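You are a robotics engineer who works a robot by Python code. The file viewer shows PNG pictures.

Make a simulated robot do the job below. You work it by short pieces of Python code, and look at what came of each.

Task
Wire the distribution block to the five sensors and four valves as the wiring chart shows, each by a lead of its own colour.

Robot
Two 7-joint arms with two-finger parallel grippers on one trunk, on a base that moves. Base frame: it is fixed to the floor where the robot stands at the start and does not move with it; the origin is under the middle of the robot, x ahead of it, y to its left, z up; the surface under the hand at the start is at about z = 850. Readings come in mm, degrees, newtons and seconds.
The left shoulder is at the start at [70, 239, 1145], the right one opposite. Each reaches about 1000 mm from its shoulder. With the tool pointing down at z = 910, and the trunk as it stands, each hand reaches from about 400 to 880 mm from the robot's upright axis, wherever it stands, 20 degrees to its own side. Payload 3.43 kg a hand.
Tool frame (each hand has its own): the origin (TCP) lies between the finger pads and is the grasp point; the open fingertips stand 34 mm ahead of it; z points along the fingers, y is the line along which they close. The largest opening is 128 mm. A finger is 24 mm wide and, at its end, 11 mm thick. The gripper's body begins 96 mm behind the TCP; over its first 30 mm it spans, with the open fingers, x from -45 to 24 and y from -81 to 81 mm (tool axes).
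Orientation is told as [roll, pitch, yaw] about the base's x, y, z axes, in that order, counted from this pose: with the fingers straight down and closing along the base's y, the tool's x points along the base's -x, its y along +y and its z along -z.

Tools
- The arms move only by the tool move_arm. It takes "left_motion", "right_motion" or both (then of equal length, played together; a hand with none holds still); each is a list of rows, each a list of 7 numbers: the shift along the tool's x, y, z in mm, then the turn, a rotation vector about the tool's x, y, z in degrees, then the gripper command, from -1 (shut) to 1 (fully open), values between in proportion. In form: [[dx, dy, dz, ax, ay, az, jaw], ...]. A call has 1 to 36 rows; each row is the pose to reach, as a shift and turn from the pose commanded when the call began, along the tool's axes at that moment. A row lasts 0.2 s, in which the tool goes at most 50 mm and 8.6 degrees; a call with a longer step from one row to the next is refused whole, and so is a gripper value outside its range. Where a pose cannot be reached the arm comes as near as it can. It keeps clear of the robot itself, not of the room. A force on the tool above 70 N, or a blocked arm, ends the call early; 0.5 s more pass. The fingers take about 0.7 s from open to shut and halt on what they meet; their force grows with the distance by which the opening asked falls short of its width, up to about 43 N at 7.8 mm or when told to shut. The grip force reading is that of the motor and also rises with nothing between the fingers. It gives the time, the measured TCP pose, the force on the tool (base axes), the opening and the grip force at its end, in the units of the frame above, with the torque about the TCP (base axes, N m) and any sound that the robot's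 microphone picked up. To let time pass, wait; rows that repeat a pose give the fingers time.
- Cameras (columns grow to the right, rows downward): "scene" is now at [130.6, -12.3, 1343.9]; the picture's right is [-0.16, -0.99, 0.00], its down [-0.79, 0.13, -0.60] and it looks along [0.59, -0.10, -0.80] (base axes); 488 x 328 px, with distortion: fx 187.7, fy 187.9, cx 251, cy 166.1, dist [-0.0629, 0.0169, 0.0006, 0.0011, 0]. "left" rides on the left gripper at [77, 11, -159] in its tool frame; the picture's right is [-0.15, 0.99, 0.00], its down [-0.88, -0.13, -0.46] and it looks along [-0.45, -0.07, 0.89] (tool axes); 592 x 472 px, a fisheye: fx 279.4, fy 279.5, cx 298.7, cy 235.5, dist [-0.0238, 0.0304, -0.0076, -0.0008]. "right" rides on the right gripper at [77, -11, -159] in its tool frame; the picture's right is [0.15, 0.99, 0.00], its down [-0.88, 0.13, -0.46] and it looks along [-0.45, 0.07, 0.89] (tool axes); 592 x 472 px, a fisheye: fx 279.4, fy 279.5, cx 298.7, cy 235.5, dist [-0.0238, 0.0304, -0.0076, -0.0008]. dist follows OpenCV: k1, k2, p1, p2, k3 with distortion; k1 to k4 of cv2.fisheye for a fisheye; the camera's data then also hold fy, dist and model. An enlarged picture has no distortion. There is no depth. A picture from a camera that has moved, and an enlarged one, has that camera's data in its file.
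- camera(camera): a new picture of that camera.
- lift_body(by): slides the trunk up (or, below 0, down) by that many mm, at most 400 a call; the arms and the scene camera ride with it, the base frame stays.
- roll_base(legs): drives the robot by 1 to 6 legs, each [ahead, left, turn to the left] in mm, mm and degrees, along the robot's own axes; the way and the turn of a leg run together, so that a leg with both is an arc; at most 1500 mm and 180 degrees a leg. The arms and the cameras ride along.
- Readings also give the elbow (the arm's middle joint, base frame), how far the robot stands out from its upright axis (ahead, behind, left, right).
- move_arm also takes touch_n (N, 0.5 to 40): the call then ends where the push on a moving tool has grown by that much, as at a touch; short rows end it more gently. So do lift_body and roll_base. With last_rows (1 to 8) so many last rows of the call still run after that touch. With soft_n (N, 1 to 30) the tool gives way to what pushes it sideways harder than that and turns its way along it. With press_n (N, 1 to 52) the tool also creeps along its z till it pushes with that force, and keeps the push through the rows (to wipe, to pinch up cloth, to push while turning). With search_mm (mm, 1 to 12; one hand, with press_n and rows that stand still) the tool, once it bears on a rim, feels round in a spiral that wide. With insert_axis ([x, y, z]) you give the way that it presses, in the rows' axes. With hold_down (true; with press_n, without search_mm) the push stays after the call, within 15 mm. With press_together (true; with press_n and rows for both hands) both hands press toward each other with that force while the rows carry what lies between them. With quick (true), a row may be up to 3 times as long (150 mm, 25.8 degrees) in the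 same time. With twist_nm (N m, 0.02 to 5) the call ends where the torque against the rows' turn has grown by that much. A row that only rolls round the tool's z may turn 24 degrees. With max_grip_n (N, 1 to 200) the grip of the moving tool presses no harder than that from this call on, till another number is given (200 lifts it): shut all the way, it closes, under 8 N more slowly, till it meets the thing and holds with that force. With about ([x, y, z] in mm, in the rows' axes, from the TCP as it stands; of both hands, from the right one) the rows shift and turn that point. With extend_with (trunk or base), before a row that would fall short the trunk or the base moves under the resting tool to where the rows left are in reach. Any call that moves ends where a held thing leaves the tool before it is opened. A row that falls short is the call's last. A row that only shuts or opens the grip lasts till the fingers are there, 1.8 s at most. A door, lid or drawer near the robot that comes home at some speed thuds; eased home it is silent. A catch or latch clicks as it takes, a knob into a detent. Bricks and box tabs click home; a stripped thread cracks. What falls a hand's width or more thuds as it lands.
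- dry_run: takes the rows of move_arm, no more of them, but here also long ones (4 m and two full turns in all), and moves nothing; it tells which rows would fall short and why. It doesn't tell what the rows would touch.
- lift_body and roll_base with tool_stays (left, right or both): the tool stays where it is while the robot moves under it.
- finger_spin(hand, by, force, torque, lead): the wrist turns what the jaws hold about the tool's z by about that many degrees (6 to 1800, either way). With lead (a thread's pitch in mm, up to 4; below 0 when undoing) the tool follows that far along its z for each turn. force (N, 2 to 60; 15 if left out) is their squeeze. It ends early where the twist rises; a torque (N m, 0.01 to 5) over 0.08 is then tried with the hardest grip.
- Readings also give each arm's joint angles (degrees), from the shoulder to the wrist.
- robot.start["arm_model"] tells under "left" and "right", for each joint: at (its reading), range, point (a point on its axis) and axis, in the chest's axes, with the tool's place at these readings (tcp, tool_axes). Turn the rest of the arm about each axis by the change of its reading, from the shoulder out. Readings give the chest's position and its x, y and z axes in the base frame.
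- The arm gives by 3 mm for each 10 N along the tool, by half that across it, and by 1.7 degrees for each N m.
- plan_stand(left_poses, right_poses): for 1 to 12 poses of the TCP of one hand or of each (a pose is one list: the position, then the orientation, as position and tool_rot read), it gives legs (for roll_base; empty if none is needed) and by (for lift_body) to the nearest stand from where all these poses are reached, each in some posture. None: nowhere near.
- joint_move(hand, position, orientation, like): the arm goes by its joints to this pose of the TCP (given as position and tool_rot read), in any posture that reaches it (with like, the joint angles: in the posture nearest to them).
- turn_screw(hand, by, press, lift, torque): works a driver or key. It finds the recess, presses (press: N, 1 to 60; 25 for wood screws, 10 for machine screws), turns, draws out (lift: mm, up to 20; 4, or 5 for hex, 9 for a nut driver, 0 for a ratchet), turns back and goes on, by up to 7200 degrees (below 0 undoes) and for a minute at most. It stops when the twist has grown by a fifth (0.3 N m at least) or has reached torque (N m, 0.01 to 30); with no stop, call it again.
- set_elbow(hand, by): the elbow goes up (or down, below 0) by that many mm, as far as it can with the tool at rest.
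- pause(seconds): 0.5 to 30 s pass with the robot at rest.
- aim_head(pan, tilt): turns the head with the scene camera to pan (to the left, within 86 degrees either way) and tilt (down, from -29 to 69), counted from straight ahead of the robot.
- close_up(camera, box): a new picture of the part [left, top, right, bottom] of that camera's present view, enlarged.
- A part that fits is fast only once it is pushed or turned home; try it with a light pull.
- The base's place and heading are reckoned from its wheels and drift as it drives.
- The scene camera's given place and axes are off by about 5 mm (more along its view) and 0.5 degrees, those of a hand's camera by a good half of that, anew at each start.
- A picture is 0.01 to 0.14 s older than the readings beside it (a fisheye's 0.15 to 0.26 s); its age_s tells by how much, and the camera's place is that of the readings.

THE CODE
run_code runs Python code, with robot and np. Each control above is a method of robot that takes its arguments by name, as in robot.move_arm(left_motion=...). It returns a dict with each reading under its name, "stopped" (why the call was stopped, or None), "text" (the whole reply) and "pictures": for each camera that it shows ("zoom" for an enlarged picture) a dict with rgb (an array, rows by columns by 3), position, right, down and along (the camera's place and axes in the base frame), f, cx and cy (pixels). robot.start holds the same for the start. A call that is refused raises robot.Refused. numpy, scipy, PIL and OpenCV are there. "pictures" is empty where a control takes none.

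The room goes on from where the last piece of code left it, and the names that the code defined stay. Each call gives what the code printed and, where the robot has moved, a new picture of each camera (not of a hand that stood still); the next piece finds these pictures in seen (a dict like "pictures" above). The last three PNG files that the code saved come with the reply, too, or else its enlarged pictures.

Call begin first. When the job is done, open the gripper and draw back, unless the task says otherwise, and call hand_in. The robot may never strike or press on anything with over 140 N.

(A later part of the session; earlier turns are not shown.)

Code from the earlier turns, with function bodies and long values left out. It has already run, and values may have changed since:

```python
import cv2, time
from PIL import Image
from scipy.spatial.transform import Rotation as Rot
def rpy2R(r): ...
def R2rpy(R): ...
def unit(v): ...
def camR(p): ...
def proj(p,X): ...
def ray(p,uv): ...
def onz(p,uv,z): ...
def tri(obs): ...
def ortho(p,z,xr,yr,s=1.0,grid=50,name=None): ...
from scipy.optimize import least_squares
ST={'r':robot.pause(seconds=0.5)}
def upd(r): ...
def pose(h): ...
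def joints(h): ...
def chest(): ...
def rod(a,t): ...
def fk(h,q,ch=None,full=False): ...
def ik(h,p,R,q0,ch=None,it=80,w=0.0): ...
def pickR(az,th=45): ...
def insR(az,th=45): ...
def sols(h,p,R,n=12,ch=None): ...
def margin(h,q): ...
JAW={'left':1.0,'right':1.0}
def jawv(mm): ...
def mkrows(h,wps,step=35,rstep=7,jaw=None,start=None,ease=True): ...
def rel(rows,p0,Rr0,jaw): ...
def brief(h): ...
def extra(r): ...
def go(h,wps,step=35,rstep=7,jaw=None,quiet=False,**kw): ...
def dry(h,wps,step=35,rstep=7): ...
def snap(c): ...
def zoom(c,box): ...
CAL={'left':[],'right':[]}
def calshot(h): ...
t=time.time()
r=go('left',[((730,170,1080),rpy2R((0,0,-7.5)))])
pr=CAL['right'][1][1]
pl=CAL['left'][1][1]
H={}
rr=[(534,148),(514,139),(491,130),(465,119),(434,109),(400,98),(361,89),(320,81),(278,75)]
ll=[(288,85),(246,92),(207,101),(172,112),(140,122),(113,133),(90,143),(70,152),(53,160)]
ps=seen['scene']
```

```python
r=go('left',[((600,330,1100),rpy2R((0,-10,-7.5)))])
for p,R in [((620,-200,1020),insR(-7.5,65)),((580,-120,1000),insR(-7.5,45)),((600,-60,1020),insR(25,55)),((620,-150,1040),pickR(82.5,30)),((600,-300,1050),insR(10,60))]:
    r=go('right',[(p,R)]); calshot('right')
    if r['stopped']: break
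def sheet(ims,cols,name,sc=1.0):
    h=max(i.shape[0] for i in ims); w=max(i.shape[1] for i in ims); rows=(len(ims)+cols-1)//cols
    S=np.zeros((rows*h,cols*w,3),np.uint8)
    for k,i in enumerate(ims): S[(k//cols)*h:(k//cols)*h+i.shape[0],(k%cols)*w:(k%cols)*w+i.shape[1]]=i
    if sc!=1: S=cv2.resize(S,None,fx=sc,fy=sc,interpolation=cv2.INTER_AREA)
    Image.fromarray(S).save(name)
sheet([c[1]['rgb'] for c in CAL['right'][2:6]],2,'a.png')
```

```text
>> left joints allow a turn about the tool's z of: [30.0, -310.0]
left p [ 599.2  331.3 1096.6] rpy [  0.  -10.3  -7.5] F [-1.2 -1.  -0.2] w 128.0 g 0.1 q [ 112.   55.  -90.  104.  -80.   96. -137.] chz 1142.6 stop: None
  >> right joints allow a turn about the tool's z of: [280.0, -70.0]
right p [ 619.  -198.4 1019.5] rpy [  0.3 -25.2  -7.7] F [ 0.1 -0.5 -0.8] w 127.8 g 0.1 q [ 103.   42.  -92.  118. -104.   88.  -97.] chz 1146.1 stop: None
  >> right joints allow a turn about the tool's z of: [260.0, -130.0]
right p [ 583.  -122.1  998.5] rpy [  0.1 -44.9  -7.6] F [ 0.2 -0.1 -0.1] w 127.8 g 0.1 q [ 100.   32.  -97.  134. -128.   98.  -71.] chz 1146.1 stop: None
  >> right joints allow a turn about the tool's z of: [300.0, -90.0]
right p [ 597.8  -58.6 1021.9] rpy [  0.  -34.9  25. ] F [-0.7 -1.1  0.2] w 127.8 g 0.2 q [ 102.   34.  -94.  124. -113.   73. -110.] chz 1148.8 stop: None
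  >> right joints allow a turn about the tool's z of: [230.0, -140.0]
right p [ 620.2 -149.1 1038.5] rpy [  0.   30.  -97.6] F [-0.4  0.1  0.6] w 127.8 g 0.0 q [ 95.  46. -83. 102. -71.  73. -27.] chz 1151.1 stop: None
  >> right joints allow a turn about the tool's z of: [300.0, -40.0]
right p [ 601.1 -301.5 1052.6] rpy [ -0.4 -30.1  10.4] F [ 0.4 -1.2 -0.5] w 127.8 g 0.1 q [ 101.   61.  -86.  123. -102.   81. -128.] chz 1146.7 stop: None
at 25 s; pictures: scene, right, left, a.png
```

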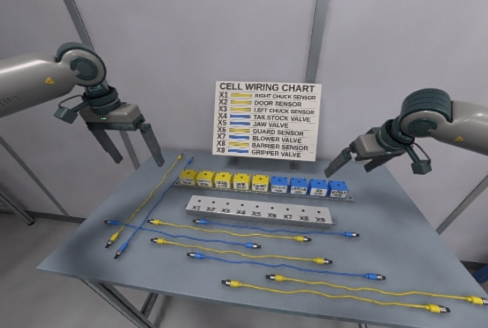

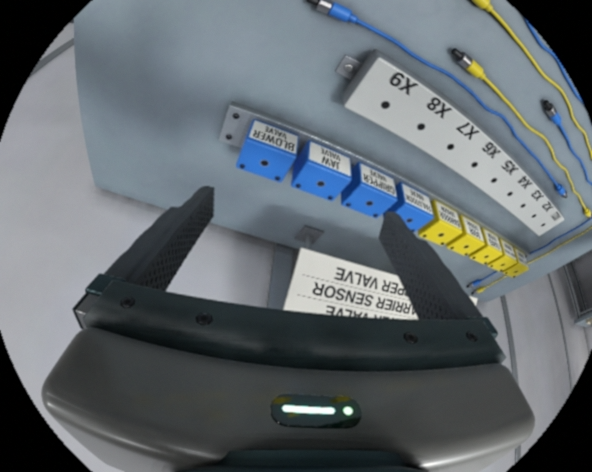

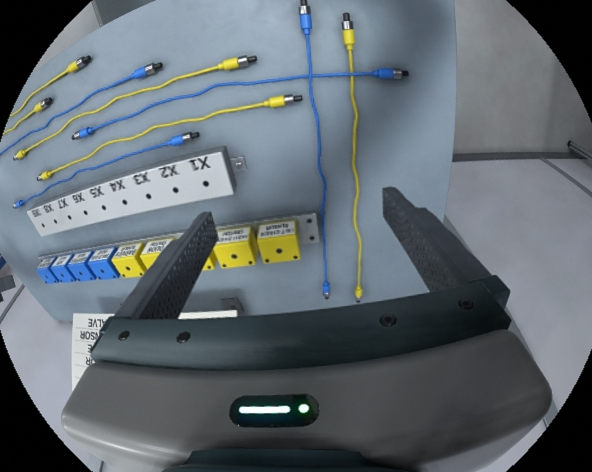

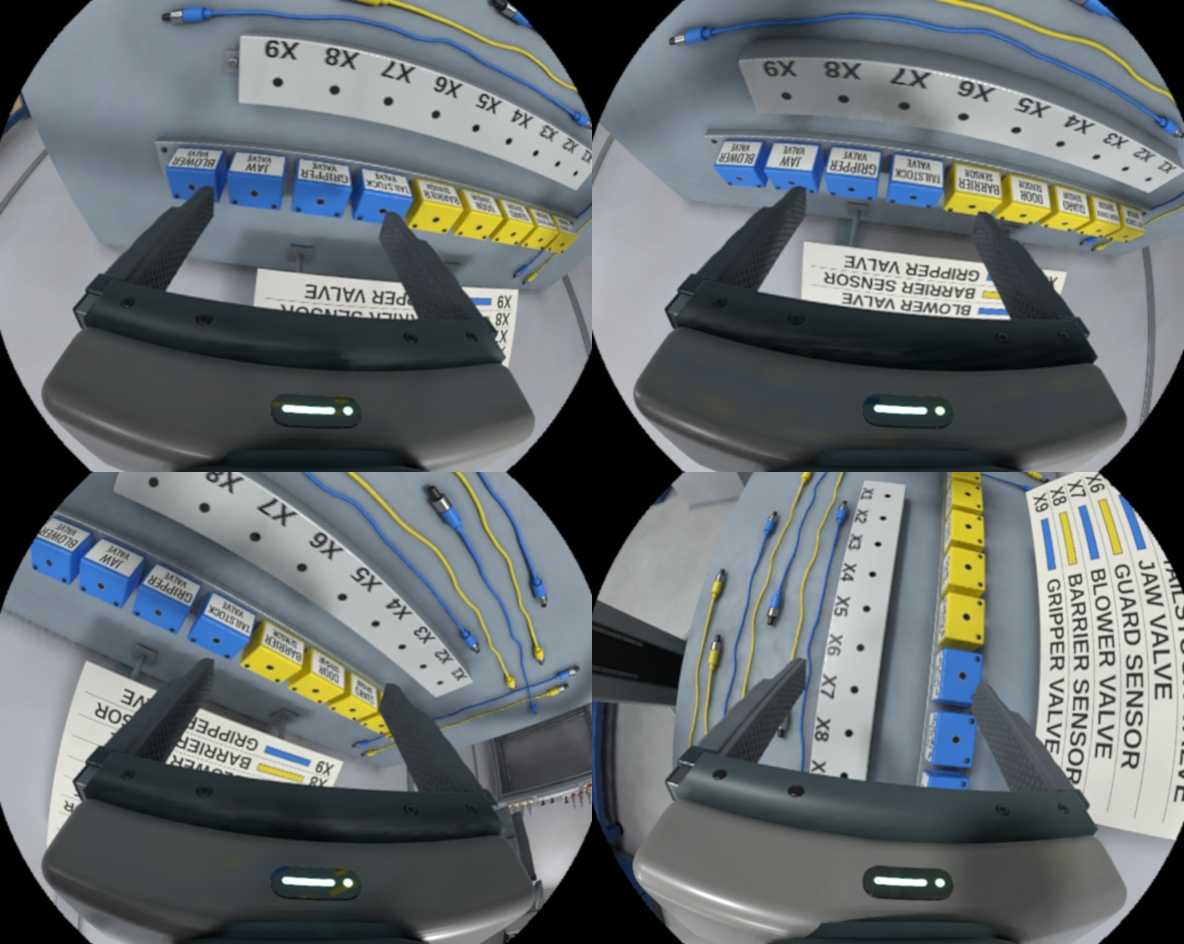

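```python
r=go('right',[((540,-380,1100),insR(10,65))])
calshot('left')
for p,R in [((660,150,1020),insR(-7.5,65)),((610,80,1000),insR(-7.5,45)),((610,0,1020),insR(-35,55)),((640,110,1040),pickR(-97.5,30)),((640,260,1050),insR(-25,60))]:
    r=go('left',[(p,R)]); calshot('left')
    if r['stopped']: break
def findhole(p,X,rad=4.5,search=7):
    # rectify a patch on the plane of the hole, find the dark disc
    s=4.0; n=int((search+rad+4)*s)
    g=np.arange(-n,n+1)/s; Yg,Xg=np.meshgrid(g,g)
    P=np.stack([X[0]+Xg,X[1]+Yg,np.full_like(Xg,X[2])],-1)
    uv=proj(p,P).astype(np.float32); Hh,W=p['rgb'].shape[:2]
    if uv.min()<1 or uv[...,0].max()>W-2 or uv[...,1].max()>Hh-2: return None
    im=cv2.remap(np.ascontiguousarray(p['rgb']),uv[...,0],uv[...,1],cv2.INTER_CUBIC).astype(np.float32)
    v=im.max(2); bg=np.median(v)
    sm=cv2.GaussianBlur(v,(0,0),2.0*s/2)
    m=(Xg**2+Yg**2)<search**2
    i,j=np.unravel_index(np.argmin(np.where(m,sm,1e9)),sm.shape)
    lo=sm[i,j]
    if bg<70 or lo>0.6*bg: return None
    mask=(v<(lo+bg)/2).astype(np.uint8)
    nl,lab=cv2.connectedComponents(mask); 
    if lab[i,j]==0: return None
    mm=lab==lab[i,j]; area=mm.sum()/s/s
    if not(25<area<110): return None
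    c=np.array([Xg[mm].mean(),Yg[mm].mean()])
    cov=np.cov(np.stack([Xg[mm],Yg[mm]])); ev=np.linalg.eigvalsh(cov)
    if ev[1]/ev[0]>2.2: return None
    Q=np.array([X[0]+c[0],X[1]+c[1],X[2]])
    return proj(p,Q),Q,area
OBS=[]
for h in CAL:
    for k,(ps_,p) in enumerate(CAL[h]):
        for n,X in H.items():
            d=X-p['position']
            if np.degrees(np.arccos(-d[2]/np.linalg.norm(d)))>66: continue
            f=findhole(p,X)
            if f is not None: OBS.append((h,k,n,f[0],f[2]))
print(len(OBS), np.median([o[4] for o in OBS if o[2][0]=='X']),np.median([o[4] for o in OBS if o[2][0]=='D']))
names=list(H.keys())
def fixcam(p,c):
    q=dict(p); M=camR(p); M2=M@Rot.from_rotvec(np.radians(c[3:6])).as_matrix()
    q['position']=p['position']+M@c[:3]; q['right'],q['down'],q['along']=M2[:,0],M2[:,1],M2[:,2]; return q
def resid(x):
    cs={'left':x[:6],'right':x[6:12]}; P=x[12:].reshape(-1,3); out=[]
    cams={(h,k):fixcam(c[1],cs[h]) for h in CAL for k,c in enumerate(CAL[h])}
    for h,k,n,uv,a in OBS: out+=list(proj(cams[h,k],P[names.index(n)])-uv)
    return np.r_[out,x[:3]/10,x[3:6]/1,x[6:9]/10,x[9:12]/1]
x0=np.r_[np.zeros(12),np.array([H[n] for n in names]).ravel()]
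sol=least_squares(resid,x0,loss='soft_l1',f_scale=0.4)
res=resid(sol.x)[:-12].reshape(-1,2)
print('rms',np.sqrt((res**2).mean()),'median',np.median(np.abs(res)),'before',np.median(np.abs(resid(x0))))
print(sol.x[:6],sol.x[6:12])
for n,X in zip(names,sol.x[12:].reshape(-1,3)): print(n,X,sum(o[2]==n for o in OBS))
for h in CAL:
    for k in range(len(CAL[h])):
        idx=[i for i,o in enumerate(OBS) if o[0]==h and o[1]==k]; print(h,k,len(idx),res[idx].mean(0),res[idx].std(0))
```

```text
>> right joints allow a turn about the tool's z of: [310.0, -30.0]
right p [ 541.1 -380.9 1097.4] rpy [  0.1 -25.   10.3] F [0.  0.2 0.2] w 127.8 g 0.1 q [ 108.   72.  -82.  122.  -89.   89. -139.] chz 1148.6 stop: None
  >> left joints allow a turn about the tool's z of: [60.0, -300.0]
left p [ 658.3  148.7 1019.5] rpy [  0.2 -25.1  -7.5] F [-0.5  0.5 -0.3] w 128.0 g 0.1 q [ 102.   37.  -93.  110. -102.   81. -113.] chz 1149.6 stop: None
  >> left joints allow a turn about the tool's z of: [120.0, -290.0]
left p [ 609.8   79.8 1001. ] rpy [ -0.1 -44.8  -7.1] F [-0.1  0.8  0.2] w 128.0 g 0.1 q [  99.   32.  -97.  129. -130.   85.  -86.] chz 1147.9 stop: None
  >> left joints allow a turn about the tool's z of: [60.0, -320.0]
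left p [ 610.5    1.5 1021.7] rpy [  0.  -35.1 -35.3] F [ 0.1 -1.4 -0.8] w 128.0 g 0.1 q [ 102.   29.  -93.  118. -110.   68. -120.] chz 1147.9 stop: None
  >> left joints allow a turn about the tool's z of: [130.0, -250.0]
left p [ 640.9  110.2 1039.8] rpy [ 0.1 30.  82.4] F [-0.1  0.9 -1.1] w 128.0 g 0.0 q [ 97.  38. -87.  90. -63.  76. -46.] chz 1151.7 stop: None
  >> left joints allow a turn about the tool's z of: [20.0, -320.0]
left p [ 640.1  259.3 1048.6] rpy [  0.2 -29.8 -24.9] F [-0.1  0.3 -0.2] w 128.0 g 0.1 q [  99.   56.  -85.  114.  -97.   75. -145.] chz 1151.3 stop: None
212 61.0625 60.71875
rms 0.781235592767816 median 0.38979793489314574 before 0.9801585951954479
[ 2.09 -2.5  -0.27 -0.14 -0.04 -0.18] [ 1.87 -2.57  0.84 -0.13 -0.47  0.08]
D1 [759.71 257.77 907.27] 7
D2 [750.38 184.31 907.1 ] 11
D3 [740.94 110.63 907.05] 11
D4 [731.58  37.09 907.12] 10
D5 [722.4  -36.53 906.9 ] 12
D6 [ 713.26 -110.    906.42] 11
D7 [ 704.15 -183.23  906.18] 11
D8 [ 694.87 -257.18  905.85] 8
D9 [ 684.14 -330.42  907.06] 5
X1 [627.57 186.17 880.93] 12
X2 [621.15 134.37 880.72] 15
X3 [614.49  82.64 880.74] 15
X4 [607.86  30.96 880.84] 15
X5 [601.34 -20.9  880.89] 13
X6 [594.77 -72.7  880.9 ] 13
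X7 [ 587.92 -124.27  881.07] 15
X8 [ 581.23 -175.9   881.02] 15
X9 [ 574.43 -227.48  881.01] 13
left 0 8 [-0.06  0.15] [0.15 0.48]
left 1 18 [0.45 0.4 ] [0.21 0.15]
left 2 14 [-1.   -0.03] [0.19 0.13]
left 3 17 [-1.96  0.3 ] [0.88 0.23]
left 4 13 [0.67 0.33] [0.54 0.5 ]
left 5 15 [ 0.08 -1.27] [0.66 0.46]
left 6 15 [-0.02 -0.47] [1.07 0.67]
left 7 13 [ 0.3  -0.28] [0.14 0.21]
right 0 9 [-0.24  0.23] [0.19 0.08]
right 1 18 [-0.17 -0.3 ] [0.22 0.21]
right 2 16 [-0.42 -0.67] [0.49 0.21]
right 3 12 [1.47 0.8 ] [0.19 0.19]
right 4 15 [ 0.4  -0.23] [0.41 0.12]
right 5 14 [-0.09  0.  ] [0.17 0.46]
right 6 15 [-0.04  0.79] [0.2  0.29]
at 40 s; pictures: scene, right, left
```

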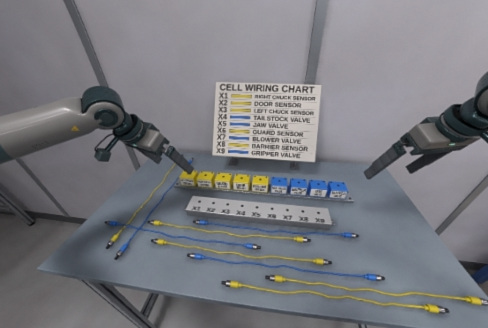

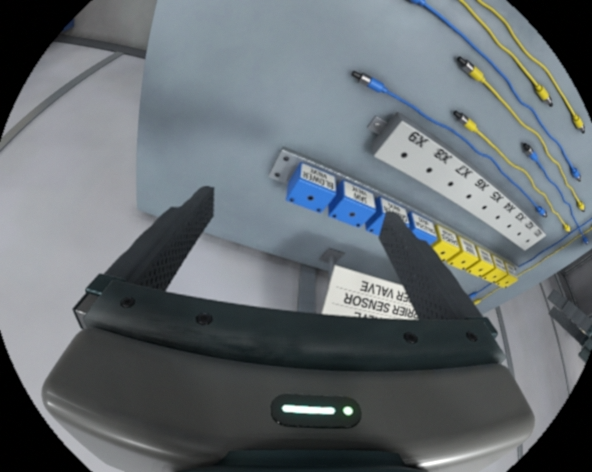

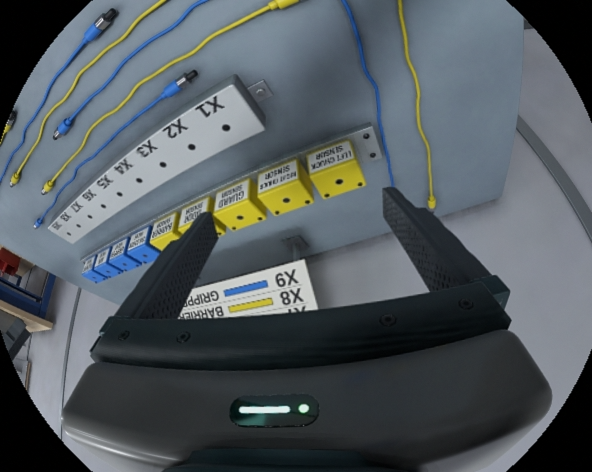

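```python
CC={'left':sol.x[:6].copy(),'right':sol.x[6:12].copy()}
for n,X in zip(names,sol.x[12:].reshape(-1,3)): H[n]=X.copy()
for n in H: H[n][2]=881 if n[0]=='X' else 907
H['D9']=np.array([685.3,-330.6,907.])
AZ=-7.3
def shot(h): return fixcam(snap(h),CC[h]) if h in CC else snap(h)
def zshot(h,X,half=60):
    p=snap(h); uv=proj(fixcam(p,CC[h]) if h in CC else p,X); Hh,W=p['rgb'].shape[:2]
    u=np.clip(uv[0],half,W-half); v=np.clip(uv[1],half,Hh-half)
    z=zoom(h,[u-half,v-half,u+half,v+half])
    if h in CC:
        M=camR(p); M2=M@Rot.from_rotvec(np.radians(CC[h][3:6])).as_matrix(); D=M2@M.T
        z=dict(z); z['position']=z['position']+M@CC[h][:3]
        for k in ('right','down','along'): z[k]=D@z[k]
    return z
G=np.array([-7.4,0,29.4])
PARK={'left':((540,420,1120),insR(-25,60)),'right':((500,-450,1120),insR(10,60))}
go('left',[PARK['left']])
R=pickR(82.7); P=np.array([558,165,858+70.])-R@G
dry('right',[((520,-100,1080),insR(45,55)),(P+[0,0,60],R),(P,R)])
```

```text
>> left joints allow a turn about the tool's z of: [0.0, -330.0]
left p [ 540.8  420.3 1119.4] rpy [ -0.4 -30.2 -24.5] F [-0.5  0.5  0. ] w 128.0 g 0.1 q [ 107.   79.  -80.  117.  -82.   83. -164.] chz 1150.2 stop: None
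every row is in reach
at 42 s; pictures: scene, left
```

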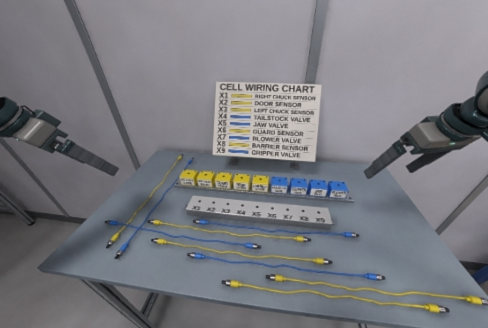

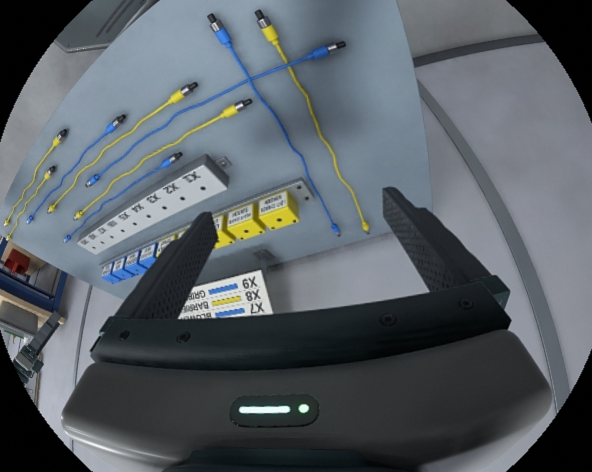

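```python
go('right',[((540,-50,1060),R),(P+[0,0,50],R),(P,R)],jaw=jawv(36))
z=zshot('right',[558,170,858],50)
Image.fromarray(z['rgb']).save('a.png')
ortho(z,858,(510,610),(110,230),8,grid=10,name='b.png')
```

```text
>> right joints allow a turn about the tool's z of: [170.0, -180.0]
right p [559.5 151.3 956.1] rpy [  0.3  45.  -97.4] F [ 0.  -0.2  0.2] w 35.8 g 0.1 q [ 92.  19. -97. 107. -96.  39.   8.] chz 1149.3 stop: None
at 49 s; pictures: scene, right, a.png, b.png
```

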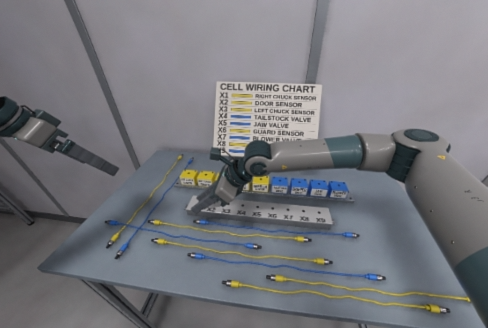

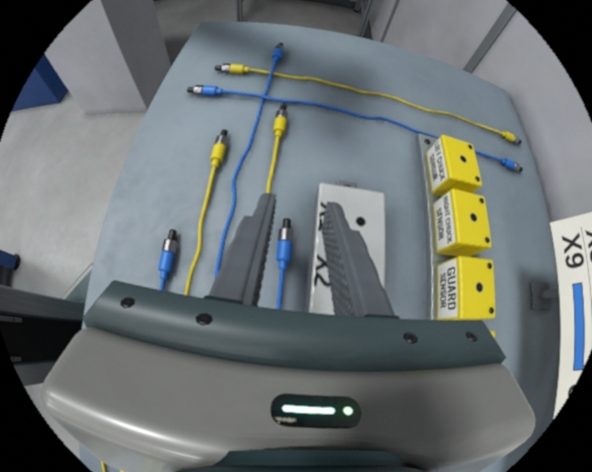

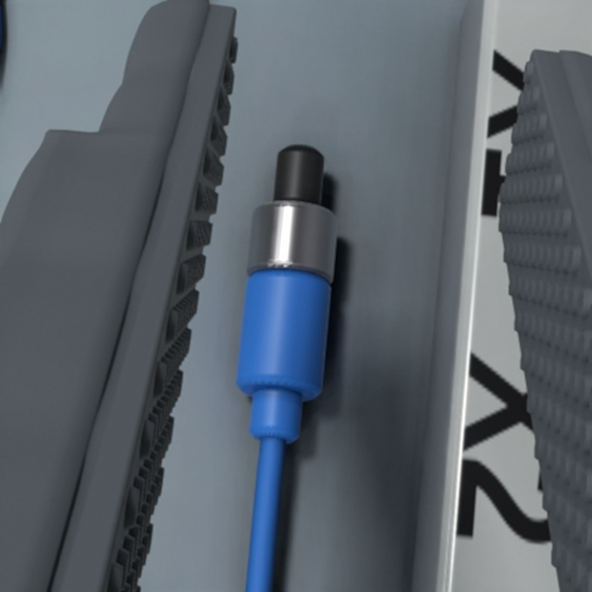

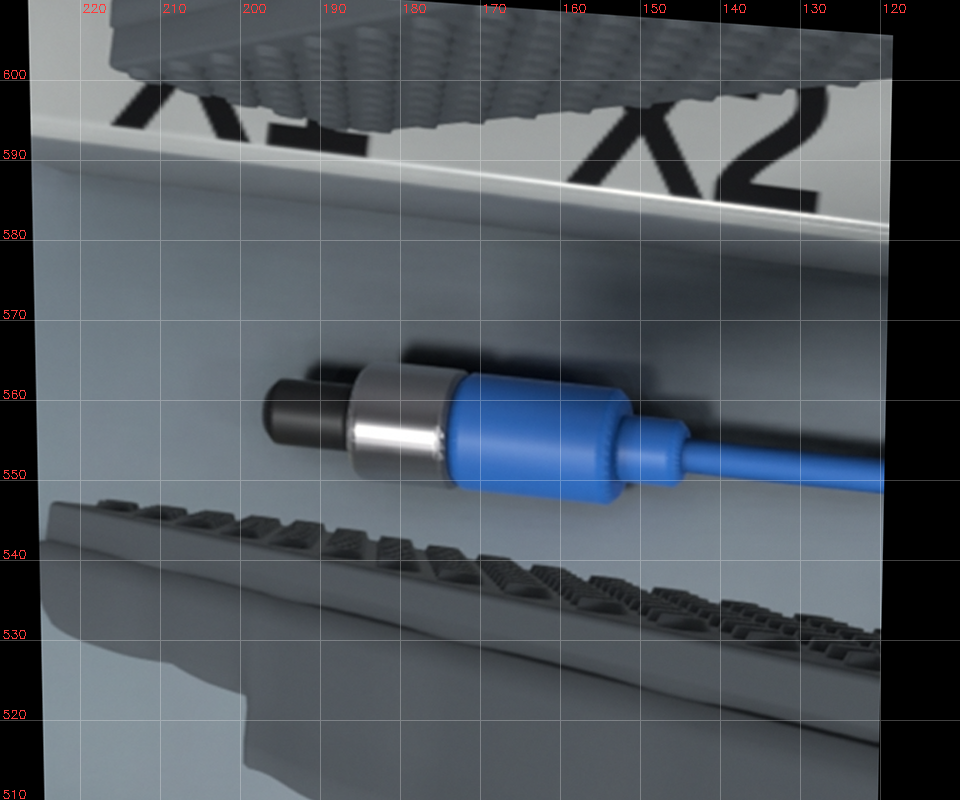

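```python
def planeview(p,O,a,b,ar,br,s=6,grid=10,name=None):
    # columns along a, rows along b
    A,B=np.meshgrid(np.arange(ar[0],ar[1],1/s),np.arange(br[0],br[1],1/s))
    P=np.asarray(O,float)+A[...,None]*np.asarray(a,float)+B[...,None]*np.asarray(b,float)
    uv=proj(p,P).astype(np.float32)
    im=cv2.remap(np.ascontiguousarray(p['rgb']),uv[...,0],uv[...,1],cv2.INTER_CUBIC)
    if grid:
        ov=im.copy()
        ga=np.arange(np.ceil(ar[0]/grid)*grid,ar[1],grid); gb=np.arange(np.ceil(br[0]/grid)*grid,br[1],grid)
        for v in ga: c=int(round((v-ar[0])*s)); cv2.line(ov,(c,0),(c,im.shape[0]),(255,255,255) if v else (255,0,0),1)
        for v in gb: c=int(round((v-br[0])*s)); cv2.line(ov,(0,c),(im.shape[1],c),(255,255,255) if v else (255,0,0),1)
        im=cv2.addWeighted(ov,.3,im,.7,0)
        for v in ga: cv2.putText(im,'%d'%v,(int((v-ar[0])*s)+2,12),0,.4,(255,60,60),1)
        for v in gb: cv2.putText(im,'%d'%v,(2,int((v-br[0])*s)-2),0,.4,(255,60,60),1)
    if name: Image.fromarray(im).save(name)
    return im
p,Rr=pose('right')
z2=zshot('right',p+Rr@[12,0,-10],110)
planeview(z2,p+Rr@[12,0,0],Rr[:,1],-Rr[:,2],(-60,60),(-45,90),6,10,'a.png')
zs=zshot('scene',p+Rr@[0,0,-30],40); Image.fromarray(zs['rgb']).save('b.png')
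zl=zshot('left',p+Rr@[0,0,-30],50); Image.fromarray(zl['rgb']).save('c.png')
```

```text
at 49 s; pictures: a.png, b.png, c.png
```

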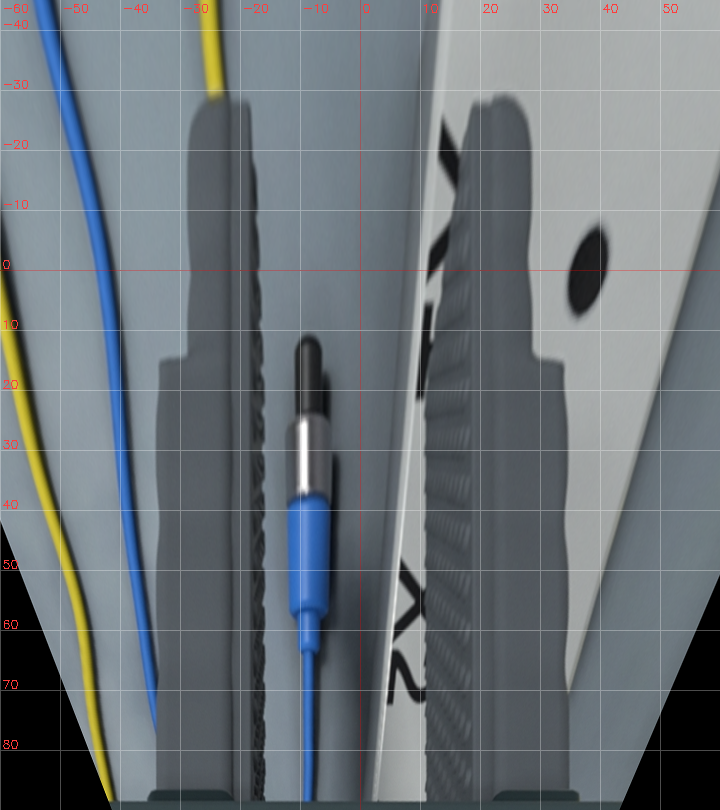

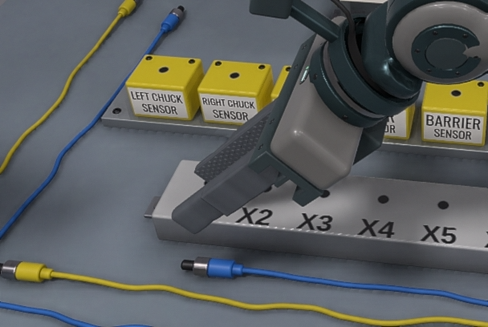

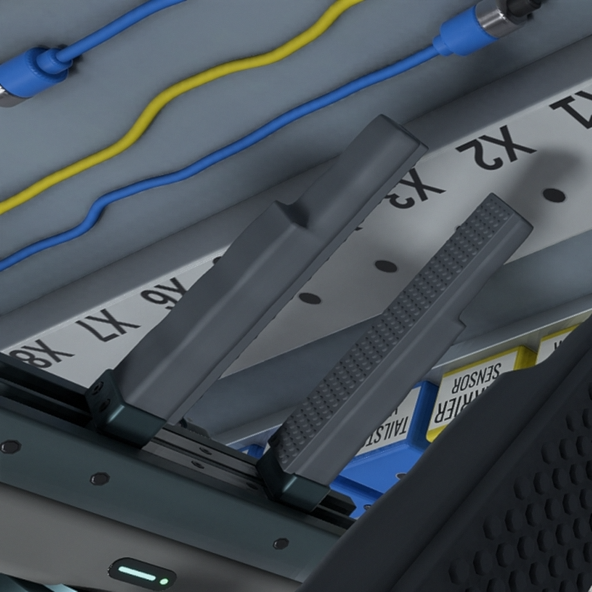

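```python
from scipy.optimize import minimize
from scipy.ndimage import map_coordinates
def colmask(im,col):
    f=im.astype(np.float32); r_,g_,b_=f[...,0],f[...,1],f[...,2]
    if col=='b': m=(b_-r_)/(b_+r_+20); return np.clip((m-0.22)/0.12,0,1)
    m=((r_+g_)/2-b_)/((r_+g_)/2+b_+20); return np.clip((m-0.08)/0.14,0,1)
def rectpts(a0,a1,b0,b1,st=0.7):
    A,B=np.meshgrid(np.arange(a0+st/2,a1,st),np.arange(b0+st/2,b1,st)); return np.stack([A.ravel(),B.ravel()],1)
# plug coordinates: a along the axis toward the tip, origin at the body's middle; tip at a=35
T_in=np.vstack([rectpts(-11,11,-7,7),rectpts(-19,-11,-4,4)])
T_out=np.vstack([rectpts(-14,15,7,10),rectpts(-14,15,-10,-7),rectpts(11,16,-7,7),rectpts(-19,-11,4,7),rectpts(-19,-11,-7,-4),rectpts(-23,-19,2.2,6),rectpts(-23,-19,-6,-2.2)])
T_pin=rectpts(23.5,34.5,-4,4); T_pout=np.vstack([rectpts(24,35,4,6.5),rectpts(24,35,-6.5,-4),rectpts(35,37.5,-4,4)])
OUTL=np.array([(35,4),(23,4),(23,7.2),(11,7.2),(11,7),(-11,7),(-11,4),(-19,4)]); OUTL=np.vstack([OUTL,OUTL[::-1]*[1,-1]])
def fitplug(p,C,u,nrm,col,srch=14,asr=20,name=None,s=6):
    C=np.array(C,float); u=unit(u); v=np.cross(nrm,u)
    ar=(-50,60); br=(-35,35)
    im=planeview(p,C,u,-v,ar,br,s,0)
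    M=cv2.GaussianBlur(colmask(im,col),(0,0),2)
    val=im.max(2).astype(np.float32); bg=np.median(val[val>5])
    D=cv2.GaussianBlur(np.clip((0.75*bg-val)/(0.25*bg),0,1).astype(np.float32),(0,0),2)
    def tr(T,x):
        c,sn=np.cos(np.radians(x[2])),np.sin(np.radians(x[2]))
        a=x[0]+c*T[:,0]-sn*T[:,1]; b=x[1]+sn*T[:,0]+c*T[:,1]
        return np.stack([(-b-br[0])*s,(a-ar[0])*s])
    def smp(I,T,x): return map_coordinates(I,tr(T,x),order=1,mode='nearest').sum()
    def sc(x,k=1): return -(smp(M,T_in[::k],x)-smp(M,T_out[::k],x)+0.6*(smp(D,T_pin[::k],x)-smp(D,T_pout[::k],x)))*k/len(T_in)
    best=min(((sc((a,b,t),7),(a,b,t)) for a in np.arange(-srch,srch+1,3.) for b in np.arange(-srch,srch+1,3.) for t in np.arange(-asr,asr+1,8.)))
    x=np.array(best[1]); o=minimize(sc,x,method='Nelder-Mead',options=dict(initial_simplex=np.vstack([x,x+np.diag([1.5,1.5,4])]),xatol=.02,fatol=1e-5))
    x=o.x
    if name:
        im2=im.copy(); q=tr(OUTL,x); cv2.polylines(im2,[np.round(q[::-1].T).astype(np.int32)],True,(255,0,0),1); Image.fromarray(im2).save(name)
    t=np.radians(x[2])
    return C+x[0]*u+x[1]*v, np.cos(t)*u+np.sin(t)*v, -o.fun
def azv(az): return np.array([np.cos(np.radians(az)),np.sin(np.radians(az)),0])
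def azof(u): return float(np.degrees(np.arctan2(u[1],u[0])))
UP=np.array([0,0,1.])
C,u,q=fitplug(z,[558,165,858],azv(82.7),UP,'b',name='a.png'); print(C,azof(u),q)
def settle(h,P,R,tol=0.6,n=3,**kw):
    for i in range(n):
        p,Rr=pose(h)
        if np.linalg.norm(p-P)<tol and np.degrees(np.linalg.norm(Rot.from_matrix(Rr.T@R).as_rotvec()))<0.4: break
        r=go(h,[(P,R)],quiet=True,**kw)
        if r['stopped']: break
R=pickR(azof(u)); P=C+[0,0,35]-R@G
go('right',[(P,R)],jaw=jawv(23)); settle('right',P,R); brief('right')
z=zshot('right',C,55)
C2,u2,q=fitplug(z,C,u,UP,'b',name='b.png'); print(C2,azof(u2),q)
```

```text
[555.18 163.09 858.  ] 83.77073868658266 0.9913358092308044
  >> right joints allow a turn about the tool's z of: [170.0, -180.0]
right p [552.4 147.8 918.3] rpy [  0.2  45.  -96.1] F [-0.4  0.5  0.1] w 22.2 g 0.1 q [  90.   19. -100.  107.  -98.   36.    7.] chz 1149.3 stop: None
  >> right joints allow a turn about the tool's z of: [170.0, -180.0]
  >> right joints allow a turn about the tool's z of: [170.0, -180.0]
right p [553.2 147.4 919.2] rpy [  0.1  45.3 -96.3] F [0.6 0.2 0. ] w 22.2 g 0.0 q [  90.   20. -100.  107.  -98.   35.    7.] chz 1149.3 stop: None
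[554.98 162.17 858.  ] 83.87365468446315 0.9923264384269714
at 51 s; pictures: scene, right, a.png, b.png
```

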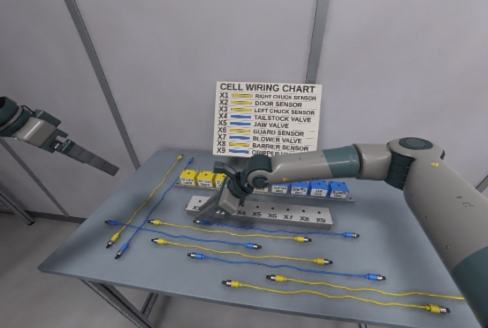

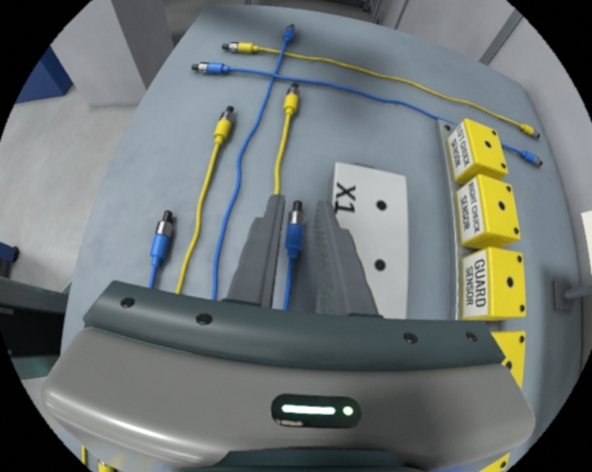

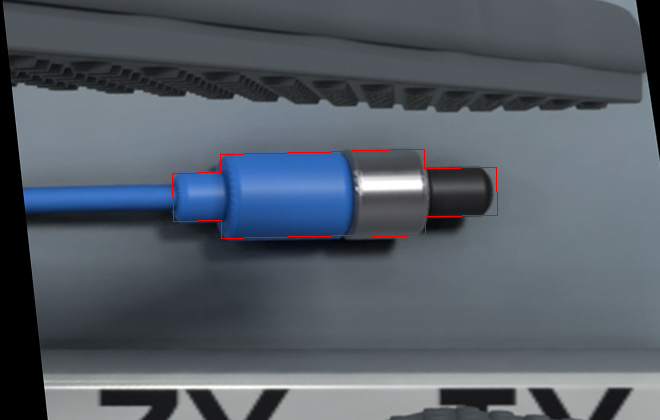

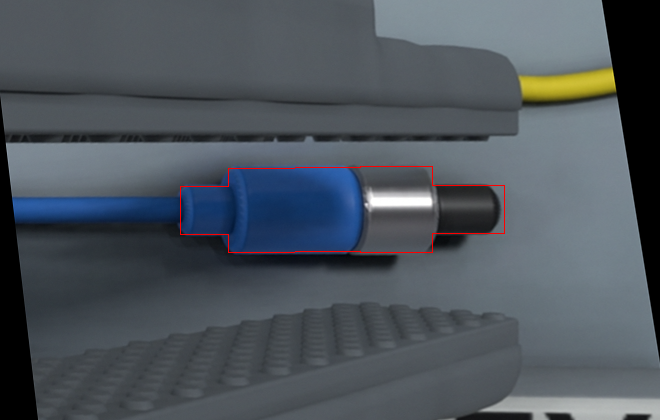

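```python
_extra=extra
def extra(r):
    keys=('time','left_','right_','trunk travel','robot x','stands out','chest ','head pan','left joints allow','right joints allow')
    t=[l for l in r['text'].split('\n') if l.strip() and not l.startswith(keys)]
    if t: print('  >>',' | '.join(t))
R=pickR(azof(u2)); P=C2-1.5*u2-R@G
go('right',[(P+[0,0,10],R)],step=8,touch_n=4)
z=zshot('right',C2,55); C3,u3,q=fitplug(z,C2,u2,UP,'b',name='a.png'); print(C3,azof(u3),q)
p,Rr=pose('right'); print('plug in tool',Rr.T@(C3-p))
P=C3-1.5*u3-R@G
go('right',[(P+[0,0,-8],R)],step=1.5,touch_n=3)
z=zshot('right',C2,55); C4,u4,q=fitplug(z,C2,u2,UP,'b',name='b.png'); print(C4,azof(u4),q)
p,Rr=pose('right'); print('plug in tool',Rr.T@(C4-p))
```

```text
right p [553.  144.4 893.5] rpy [  0.1  45.3 -96.2] F [-0.1 -0.1  0.3] w 22.2 g 0.1 q [  87.   20. -101.  106. -101.   34.    6.] chz 1149.3 stop: None
[555.17 163.71 858.  ] 83.60523643757925 0.9486814737319946
plug in tool [-11.57   0.    38.78]
  >> stopped in row 10 (right hand): the force on the tool changed by as much as was asked; the commanded pose now lies on the row's line, as far along as the tool got
right p [553.4 144.8 885.5] rpy [  0.1  44.7 -96.1] F [-0.3  0.5 -0.1] w 22.2 g 0.2 q [  87.   19. -101.  106. -101.   35.    6.] chz 1149.2 stop: stopped in row 10 (right hand): the force on the tool changed by as much as was asked; the commanded pose now lies on the row's line, as far along as the tool got
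[555.13 163.52 858.  ] 83.54571390549192 0.9090190529823303
plug in tool [-5.98 -0.33 32.77]
at 55 s; pictures: scene, right, a.png, b.png
```

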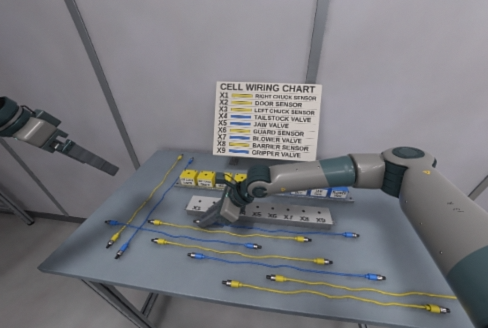

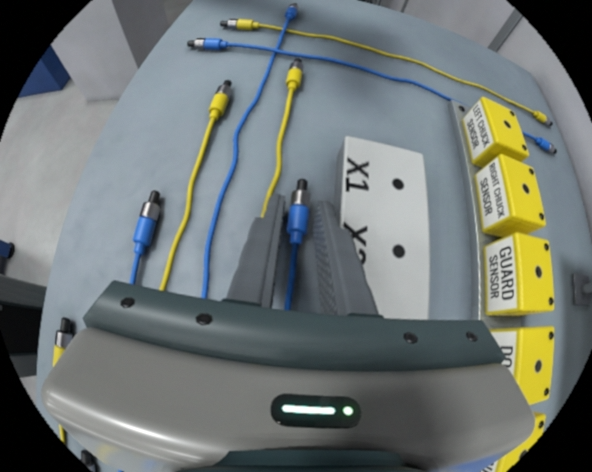

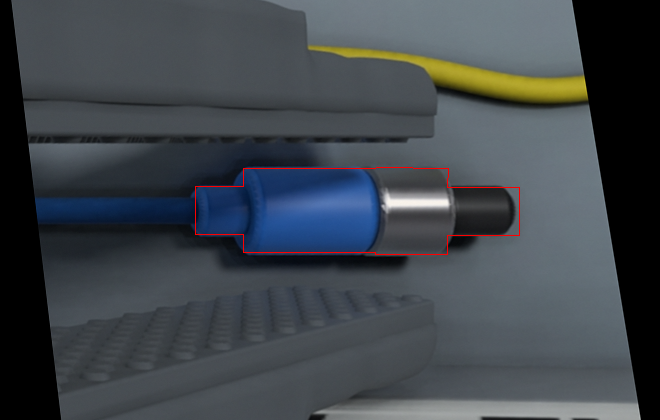

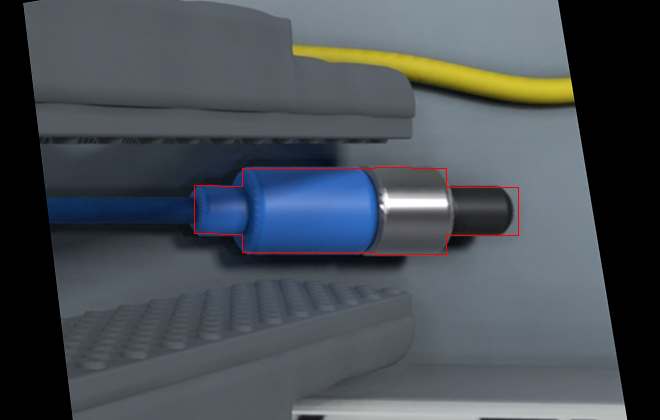

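```python
def nudge(h,d,n=1,hold=2,jaw=None,quiet=False,**kw):
    if jaw is not None: JAW[h]=jaw
    p,Rr=pose(h); dt=Rr.T@np.array(d,float)
    rows=[[float(v) for v in np.r_[dt*(i+1)/n,0,0,0,JAW[h]]] for i in range(n)]; rows+= [rows[-1]]*hold
    r=upd(robot.move_arm(**{h+'_motion':rows},**kw)); extra(r)
    if not quiet: brief(h)
    return r
for i in range(6):
    r=nudge('right',[0,0,-0.6],hold=3)
    if r['right_force'][2]>2: break
```

```text
right p [552.3 145.2 884.8] rpy [  0.1  44.8 -96.2] F [0.8 0.1 0. ] w 22.8 g 0.1 q [  87.   19. -101.  106. -101.   35.    7.] chz 1149.3 stop: None
right p [552.3 145.2 884.8] rpy [  0.2  44.8 -96.1] F [-0.1  1.   2.8] w 22.5 g 0.0 q [  87.   19. -101.  106. -102.   35.    7.] chz 1149.3 stop: None
at 57 s; pictures: scene
```

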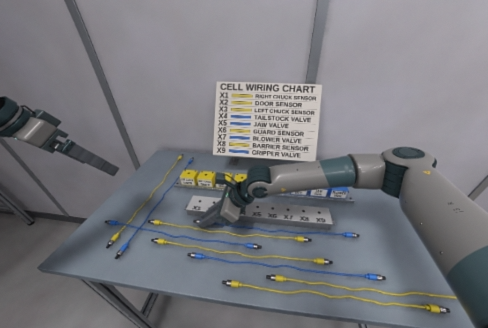

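```python
nudge('right',[0,0,0.7],hold=1)
nudge('right',[0,0,0],hold=3,jaw=-1)
z=zshot('right',C4,55); C5,u5,q=fitplug(z,[C4[0],C4[1],860],u2,UP,'b',name='a.png'); 
p,Rr=pose('right'); print('plug in tool',Rr.T@(C5-p),Rr.T@u5,q)
Ct=Rr.T@(C5-p); ut=Rr.T@u5; nt=Rr.T@UP
nudge('right',[-3,-10,40],n=4)
p,Rr=pose('right')
z=zshot('right',p+Rr@Ct,55); C6,u6,q=fitplug(z,p+Rr@Ct,Rr@ut,Rr@nt,'b',name='b.png'); print('plug in tool',Rr.T@(C6-p),Rr.T@u6,q)
zs=zshot('scene',p+Rr@Ct,25); Image.fromarray(zs['rgb']).save('c.png')
```

```text
right p [552.3 145.2 884.8] rpy [  0.2  44.7 -96.1] F [-0.5  0.7  1.7] w 22.5 g 0.0 q [  87.   19. -101.  106. -102.   35.    7.] chz 1149.3 stop: None
right p [552.7 145.  884.7] rpy [  0.1  44.7 -95.5] F [0.2 0.1 0.3] w 13.0 g 43.2 q [  87.   19. -101.  106. -100.   35.    5.] chz 1149.3 stop: None
plug in tool [-3.78 -0.13 31.01] [0.71 0.01 0.7 ] 0.9412897825241089
right p [551.4 134.8 923.6] rpy [  0.   44.6 -95.7] F [ 0.  -0.6  0.3] w 13.0 g 42.8 q [ 90.  21. -99. 108. -97.  37.   5.] chz 1149.3 stop: None
plug in tool [-4.25 -2.1  30.54] [0.71 0.01 0.7 ] 0.9369733333587646
at 60 s; pictures: scene, right, a.png, b.png, c.png
```

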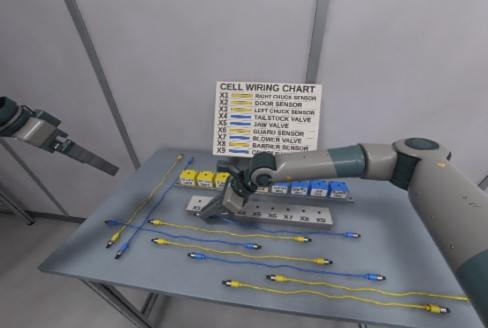

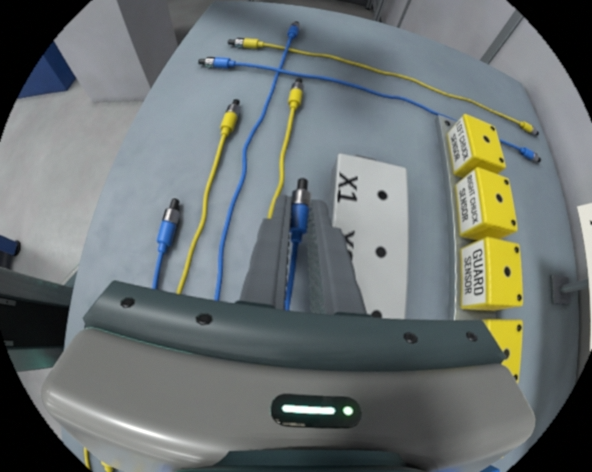

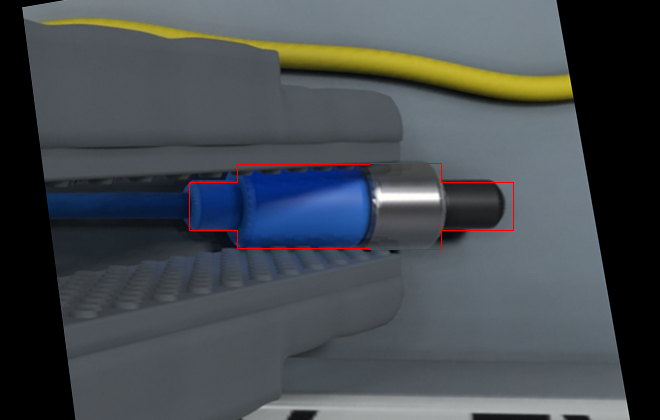

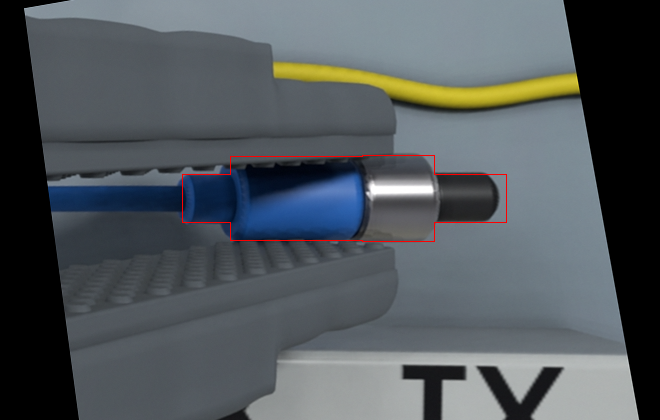

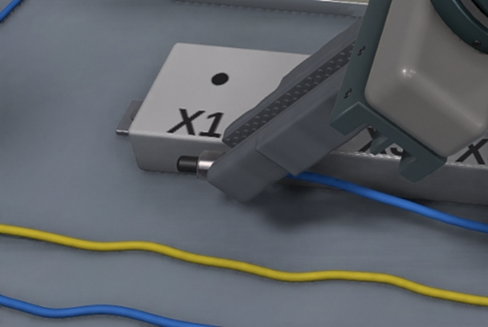

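```python
MOUNT={}
for h in CAL:
    ts=[];Rs=[]
    for (p,Rr),pic in CAL[h]:
        f=fixcam(pic,CC[h]); ts.append(Rr.T@(f['position']-p)); Rs.append(Rr.T@camR(f))
    Rm=Rot.from_matrix(np.array(Rs)).mean(); MOUNT[h]=(np.median(ts,0),Rm.as_matrix())
    print(h,np.array(ts).std(0),MOUNT[h][0],np.degrees((Rm.inv()*Rot.from_matrix(np.array(Rs))).as_rotvec()).std(0))
def toolfrom(h,pic):
    t,M=MOUNT[h]; Rr=camR(pic)@M.T; return pic['position']-Rr@t,Rr
print(robot.camera(camera='right').keys())
p,Rr=toolfrom('right',z); print(p,R2rpy(Rr),pose('right')[0]); print(Rr.T@(C6-p))
Ri=insR(AZ)
def tcp_for(Cw,R,Ct): return np.array(Cw,float)-R@Ct
Rp=pose('right')[1]
go('right',[(tcp_for([555,110,970],Rp,Ct),Rp),(tcp_for([570,0,990],Ri,Ct),Ri)],step=15,rstep=5)
```

```text
left [0.6  0.88 1.08] [  79.06   13.99 -157.75] [0.07 0.09 0.04]
right [1.33 1.34 0.48] [  80.18  -10.73 -156.75] [0.11 0.08 0.12]
dict_keys(['stopped', 'text', 'taken', 'pictures'])
[549.28 132.18 922.78] [  0.19  44.62 -95.55] [551.4 134.8 923.6]
[-1.68 -0.31 31.93]
right p [ 544.2    3.8 1008.2] rpy [  0.5 -44.9  -7.8] F [-0.5  0.7  0.7] w 13.0 g 42.9 q [ 123.    5. -117.  128. -114.   80.  -46.] chz 1149.8 stop: None
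at 67 s; pictures: scene, right
```

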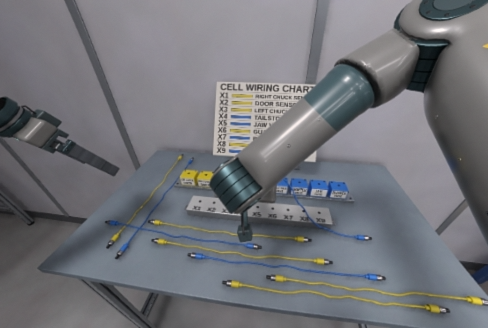

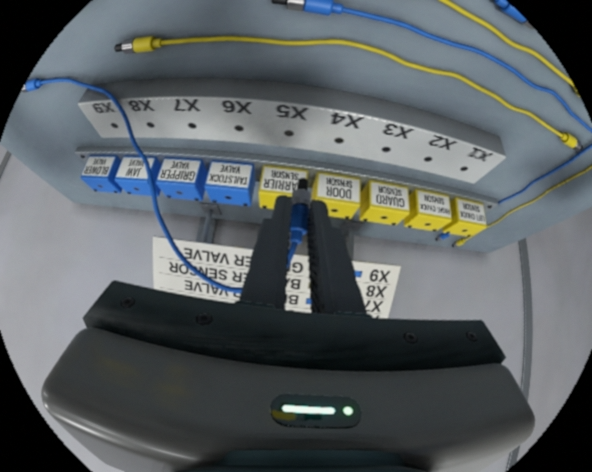

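```python
def resid2(x):
    cs={'left':x[:6],'right':x[6:12]}; P=x[12:].reshape(-1,3); out=[]
    cams={}
    for h in CAL:
        for k,((p,Rr),pic) in enumerate(CAL[h]):
            q=dict(pic); q['position']=p+Rr@MOUNT[h][0]; M=Rr@MOUNT[h][1]; q['right'],q['down'],q['along']=M.T
            cams[h,k]=fixcam(q,cs[h])
    for h,k,n,uv,a in OBS: out+=list(proj(cams[h,k],P[names.index(n)])-uv)
    return np.r_[out,x[:3]/10,x[3:6]/1,x[6:9]/10,x[9:12]/1]
sol2=least_squares(resid2,np.r_[np.zeros(12),sol.x[12:]],loss='soft_l1',f_scale=0.4)
res2=resid2(sol2.x)[:-12].reshape(-1,2); print('rms',np.sqrt((res2**2).mean()),np.median(np.abs(res2)),sol2.x[:12])
for h in CAL:
    for (p,Rr),pic in CAL[h]: print(h,toolfrom(h,fixcam(pic,CC[h]))[0]-p)
print(pose('right')[0],toolfrom('right',fixcam(seen['right'],CC['right']))[0],toolfrom('right',shot('right'))[0])
upd(robot.pause(seconds=0.5)); print(pose('right')[0],toolfrom('right',shot('right'))[0])
p,Rr=pose('right')
zl=zshot('left',p+[30,0,0],60); Image.fromarray(zl['rgb']).save('a.png')
Image.fromarray(snap('left')['rgb']).save('b.png')
```

```text
rms 0.9030856028496617 0.3744833804305685 [ 1.67  2.15 -2.39  0.36 -0.03 -0.31 -0.51  2.47 -1.18  0.    0.32 -0.22]
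left [ 0.07  1.09 -1.63]
left [-0.19 -1.93 -0.27]
left [0.41 0.62 0.21]
left [-0.12  0.67  0.26]
left [-0.59  0.12 -0.03]
left [ 0.37  0.06 -2.02]
left [ 0.33 -1.09  0.17]
left [-0.59 -0.47  1.89]
right [1.32 0.92 0.76]
right [-1.07 -0.08 -0.06]
right [ 1.95 -0.45  0.91]
right [-0.34 -1.77 -0.31]
right [-0.28 -0.43  0.63]
right [ 2.34 -2.91 -1.95]
right [-1.32  0.87 -0.99]
[ 544.2    3.8 1008.2] [ 543.01    1.93 1008.93] [ 543.01    1.93 1008.93]
[ 544.     3.6 1008.4] [ 542.81    1.77 1009.14]
at 67 s; pictures: scene, a.png, b.png
```

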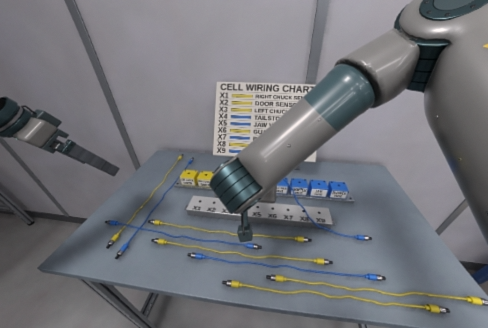

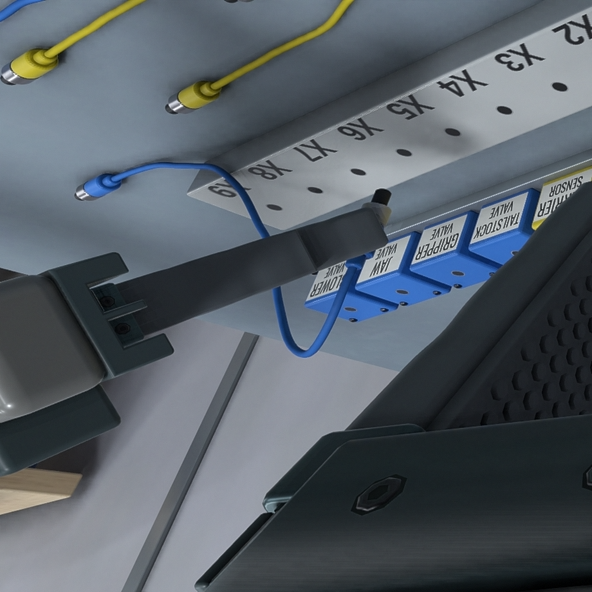

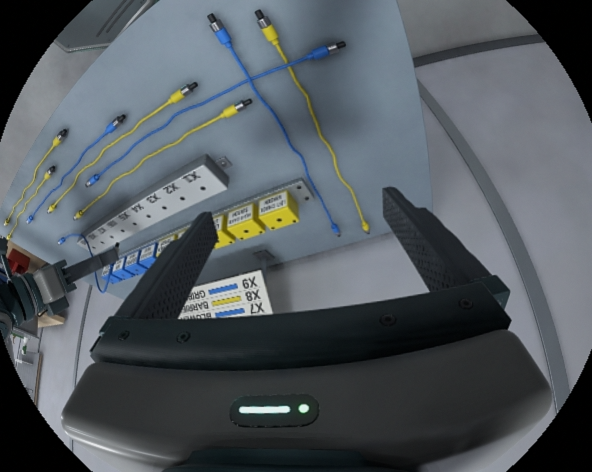

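```python
def campose(h,p,Rr,like):
    q=dict(like); q['position']=p+Rr@MOUNT[h][0]; M=Rr@MOUNT[h][1]; q['right'],q['down'],q['along']=M.T; return q
# plug in the tool frame, measured against the camera itself
zt=zshot('right',pose('right')[0]+pose('right')[1]@Ct,45); pf=shot('right'); pt,Rt=toolfrom('right',pf)
Ct=np.array([-3.8,0,31.0])
C7,u7,q=fitplug(zt,pt+Rt@Ct,Rt@ut,Rt@nt,'b',name='a.png',srch=6,asr=8); print(Rt.T@(C7-pt),Rt.T@u7,q)
Ct=Rt.T@(C7-pt); ut=Rt.T@u7
TIPL=34.0
tip_t=Ct+TIPL*ut
P=H['X7']+[0,0,25]-Ri@tip_t
go('right',[(P+[-10,0,50],Ri),(P,Ri)],step=15)
z=zshot('right',H['X7']+[0,0,20],60); Image.fromarray(z['rgb'][::-1,::-1]).save('b.png')
```

```text
[-2.31 -0.09 32.47] [0.71 0.02 0.7 ] 0.9450806379318237
right p [ 562.3 -123.1  962.8] rpy [  0.  -45.   -7.4] F [ 0.6 -0.5 -0.1] w 13.0 g 42.8 q [ 119.   21. -128.  137. -130.   78.  -48.] chz 1149.8 stop: None
at 71 s; pictures: scene, right, a.png, b.png
```

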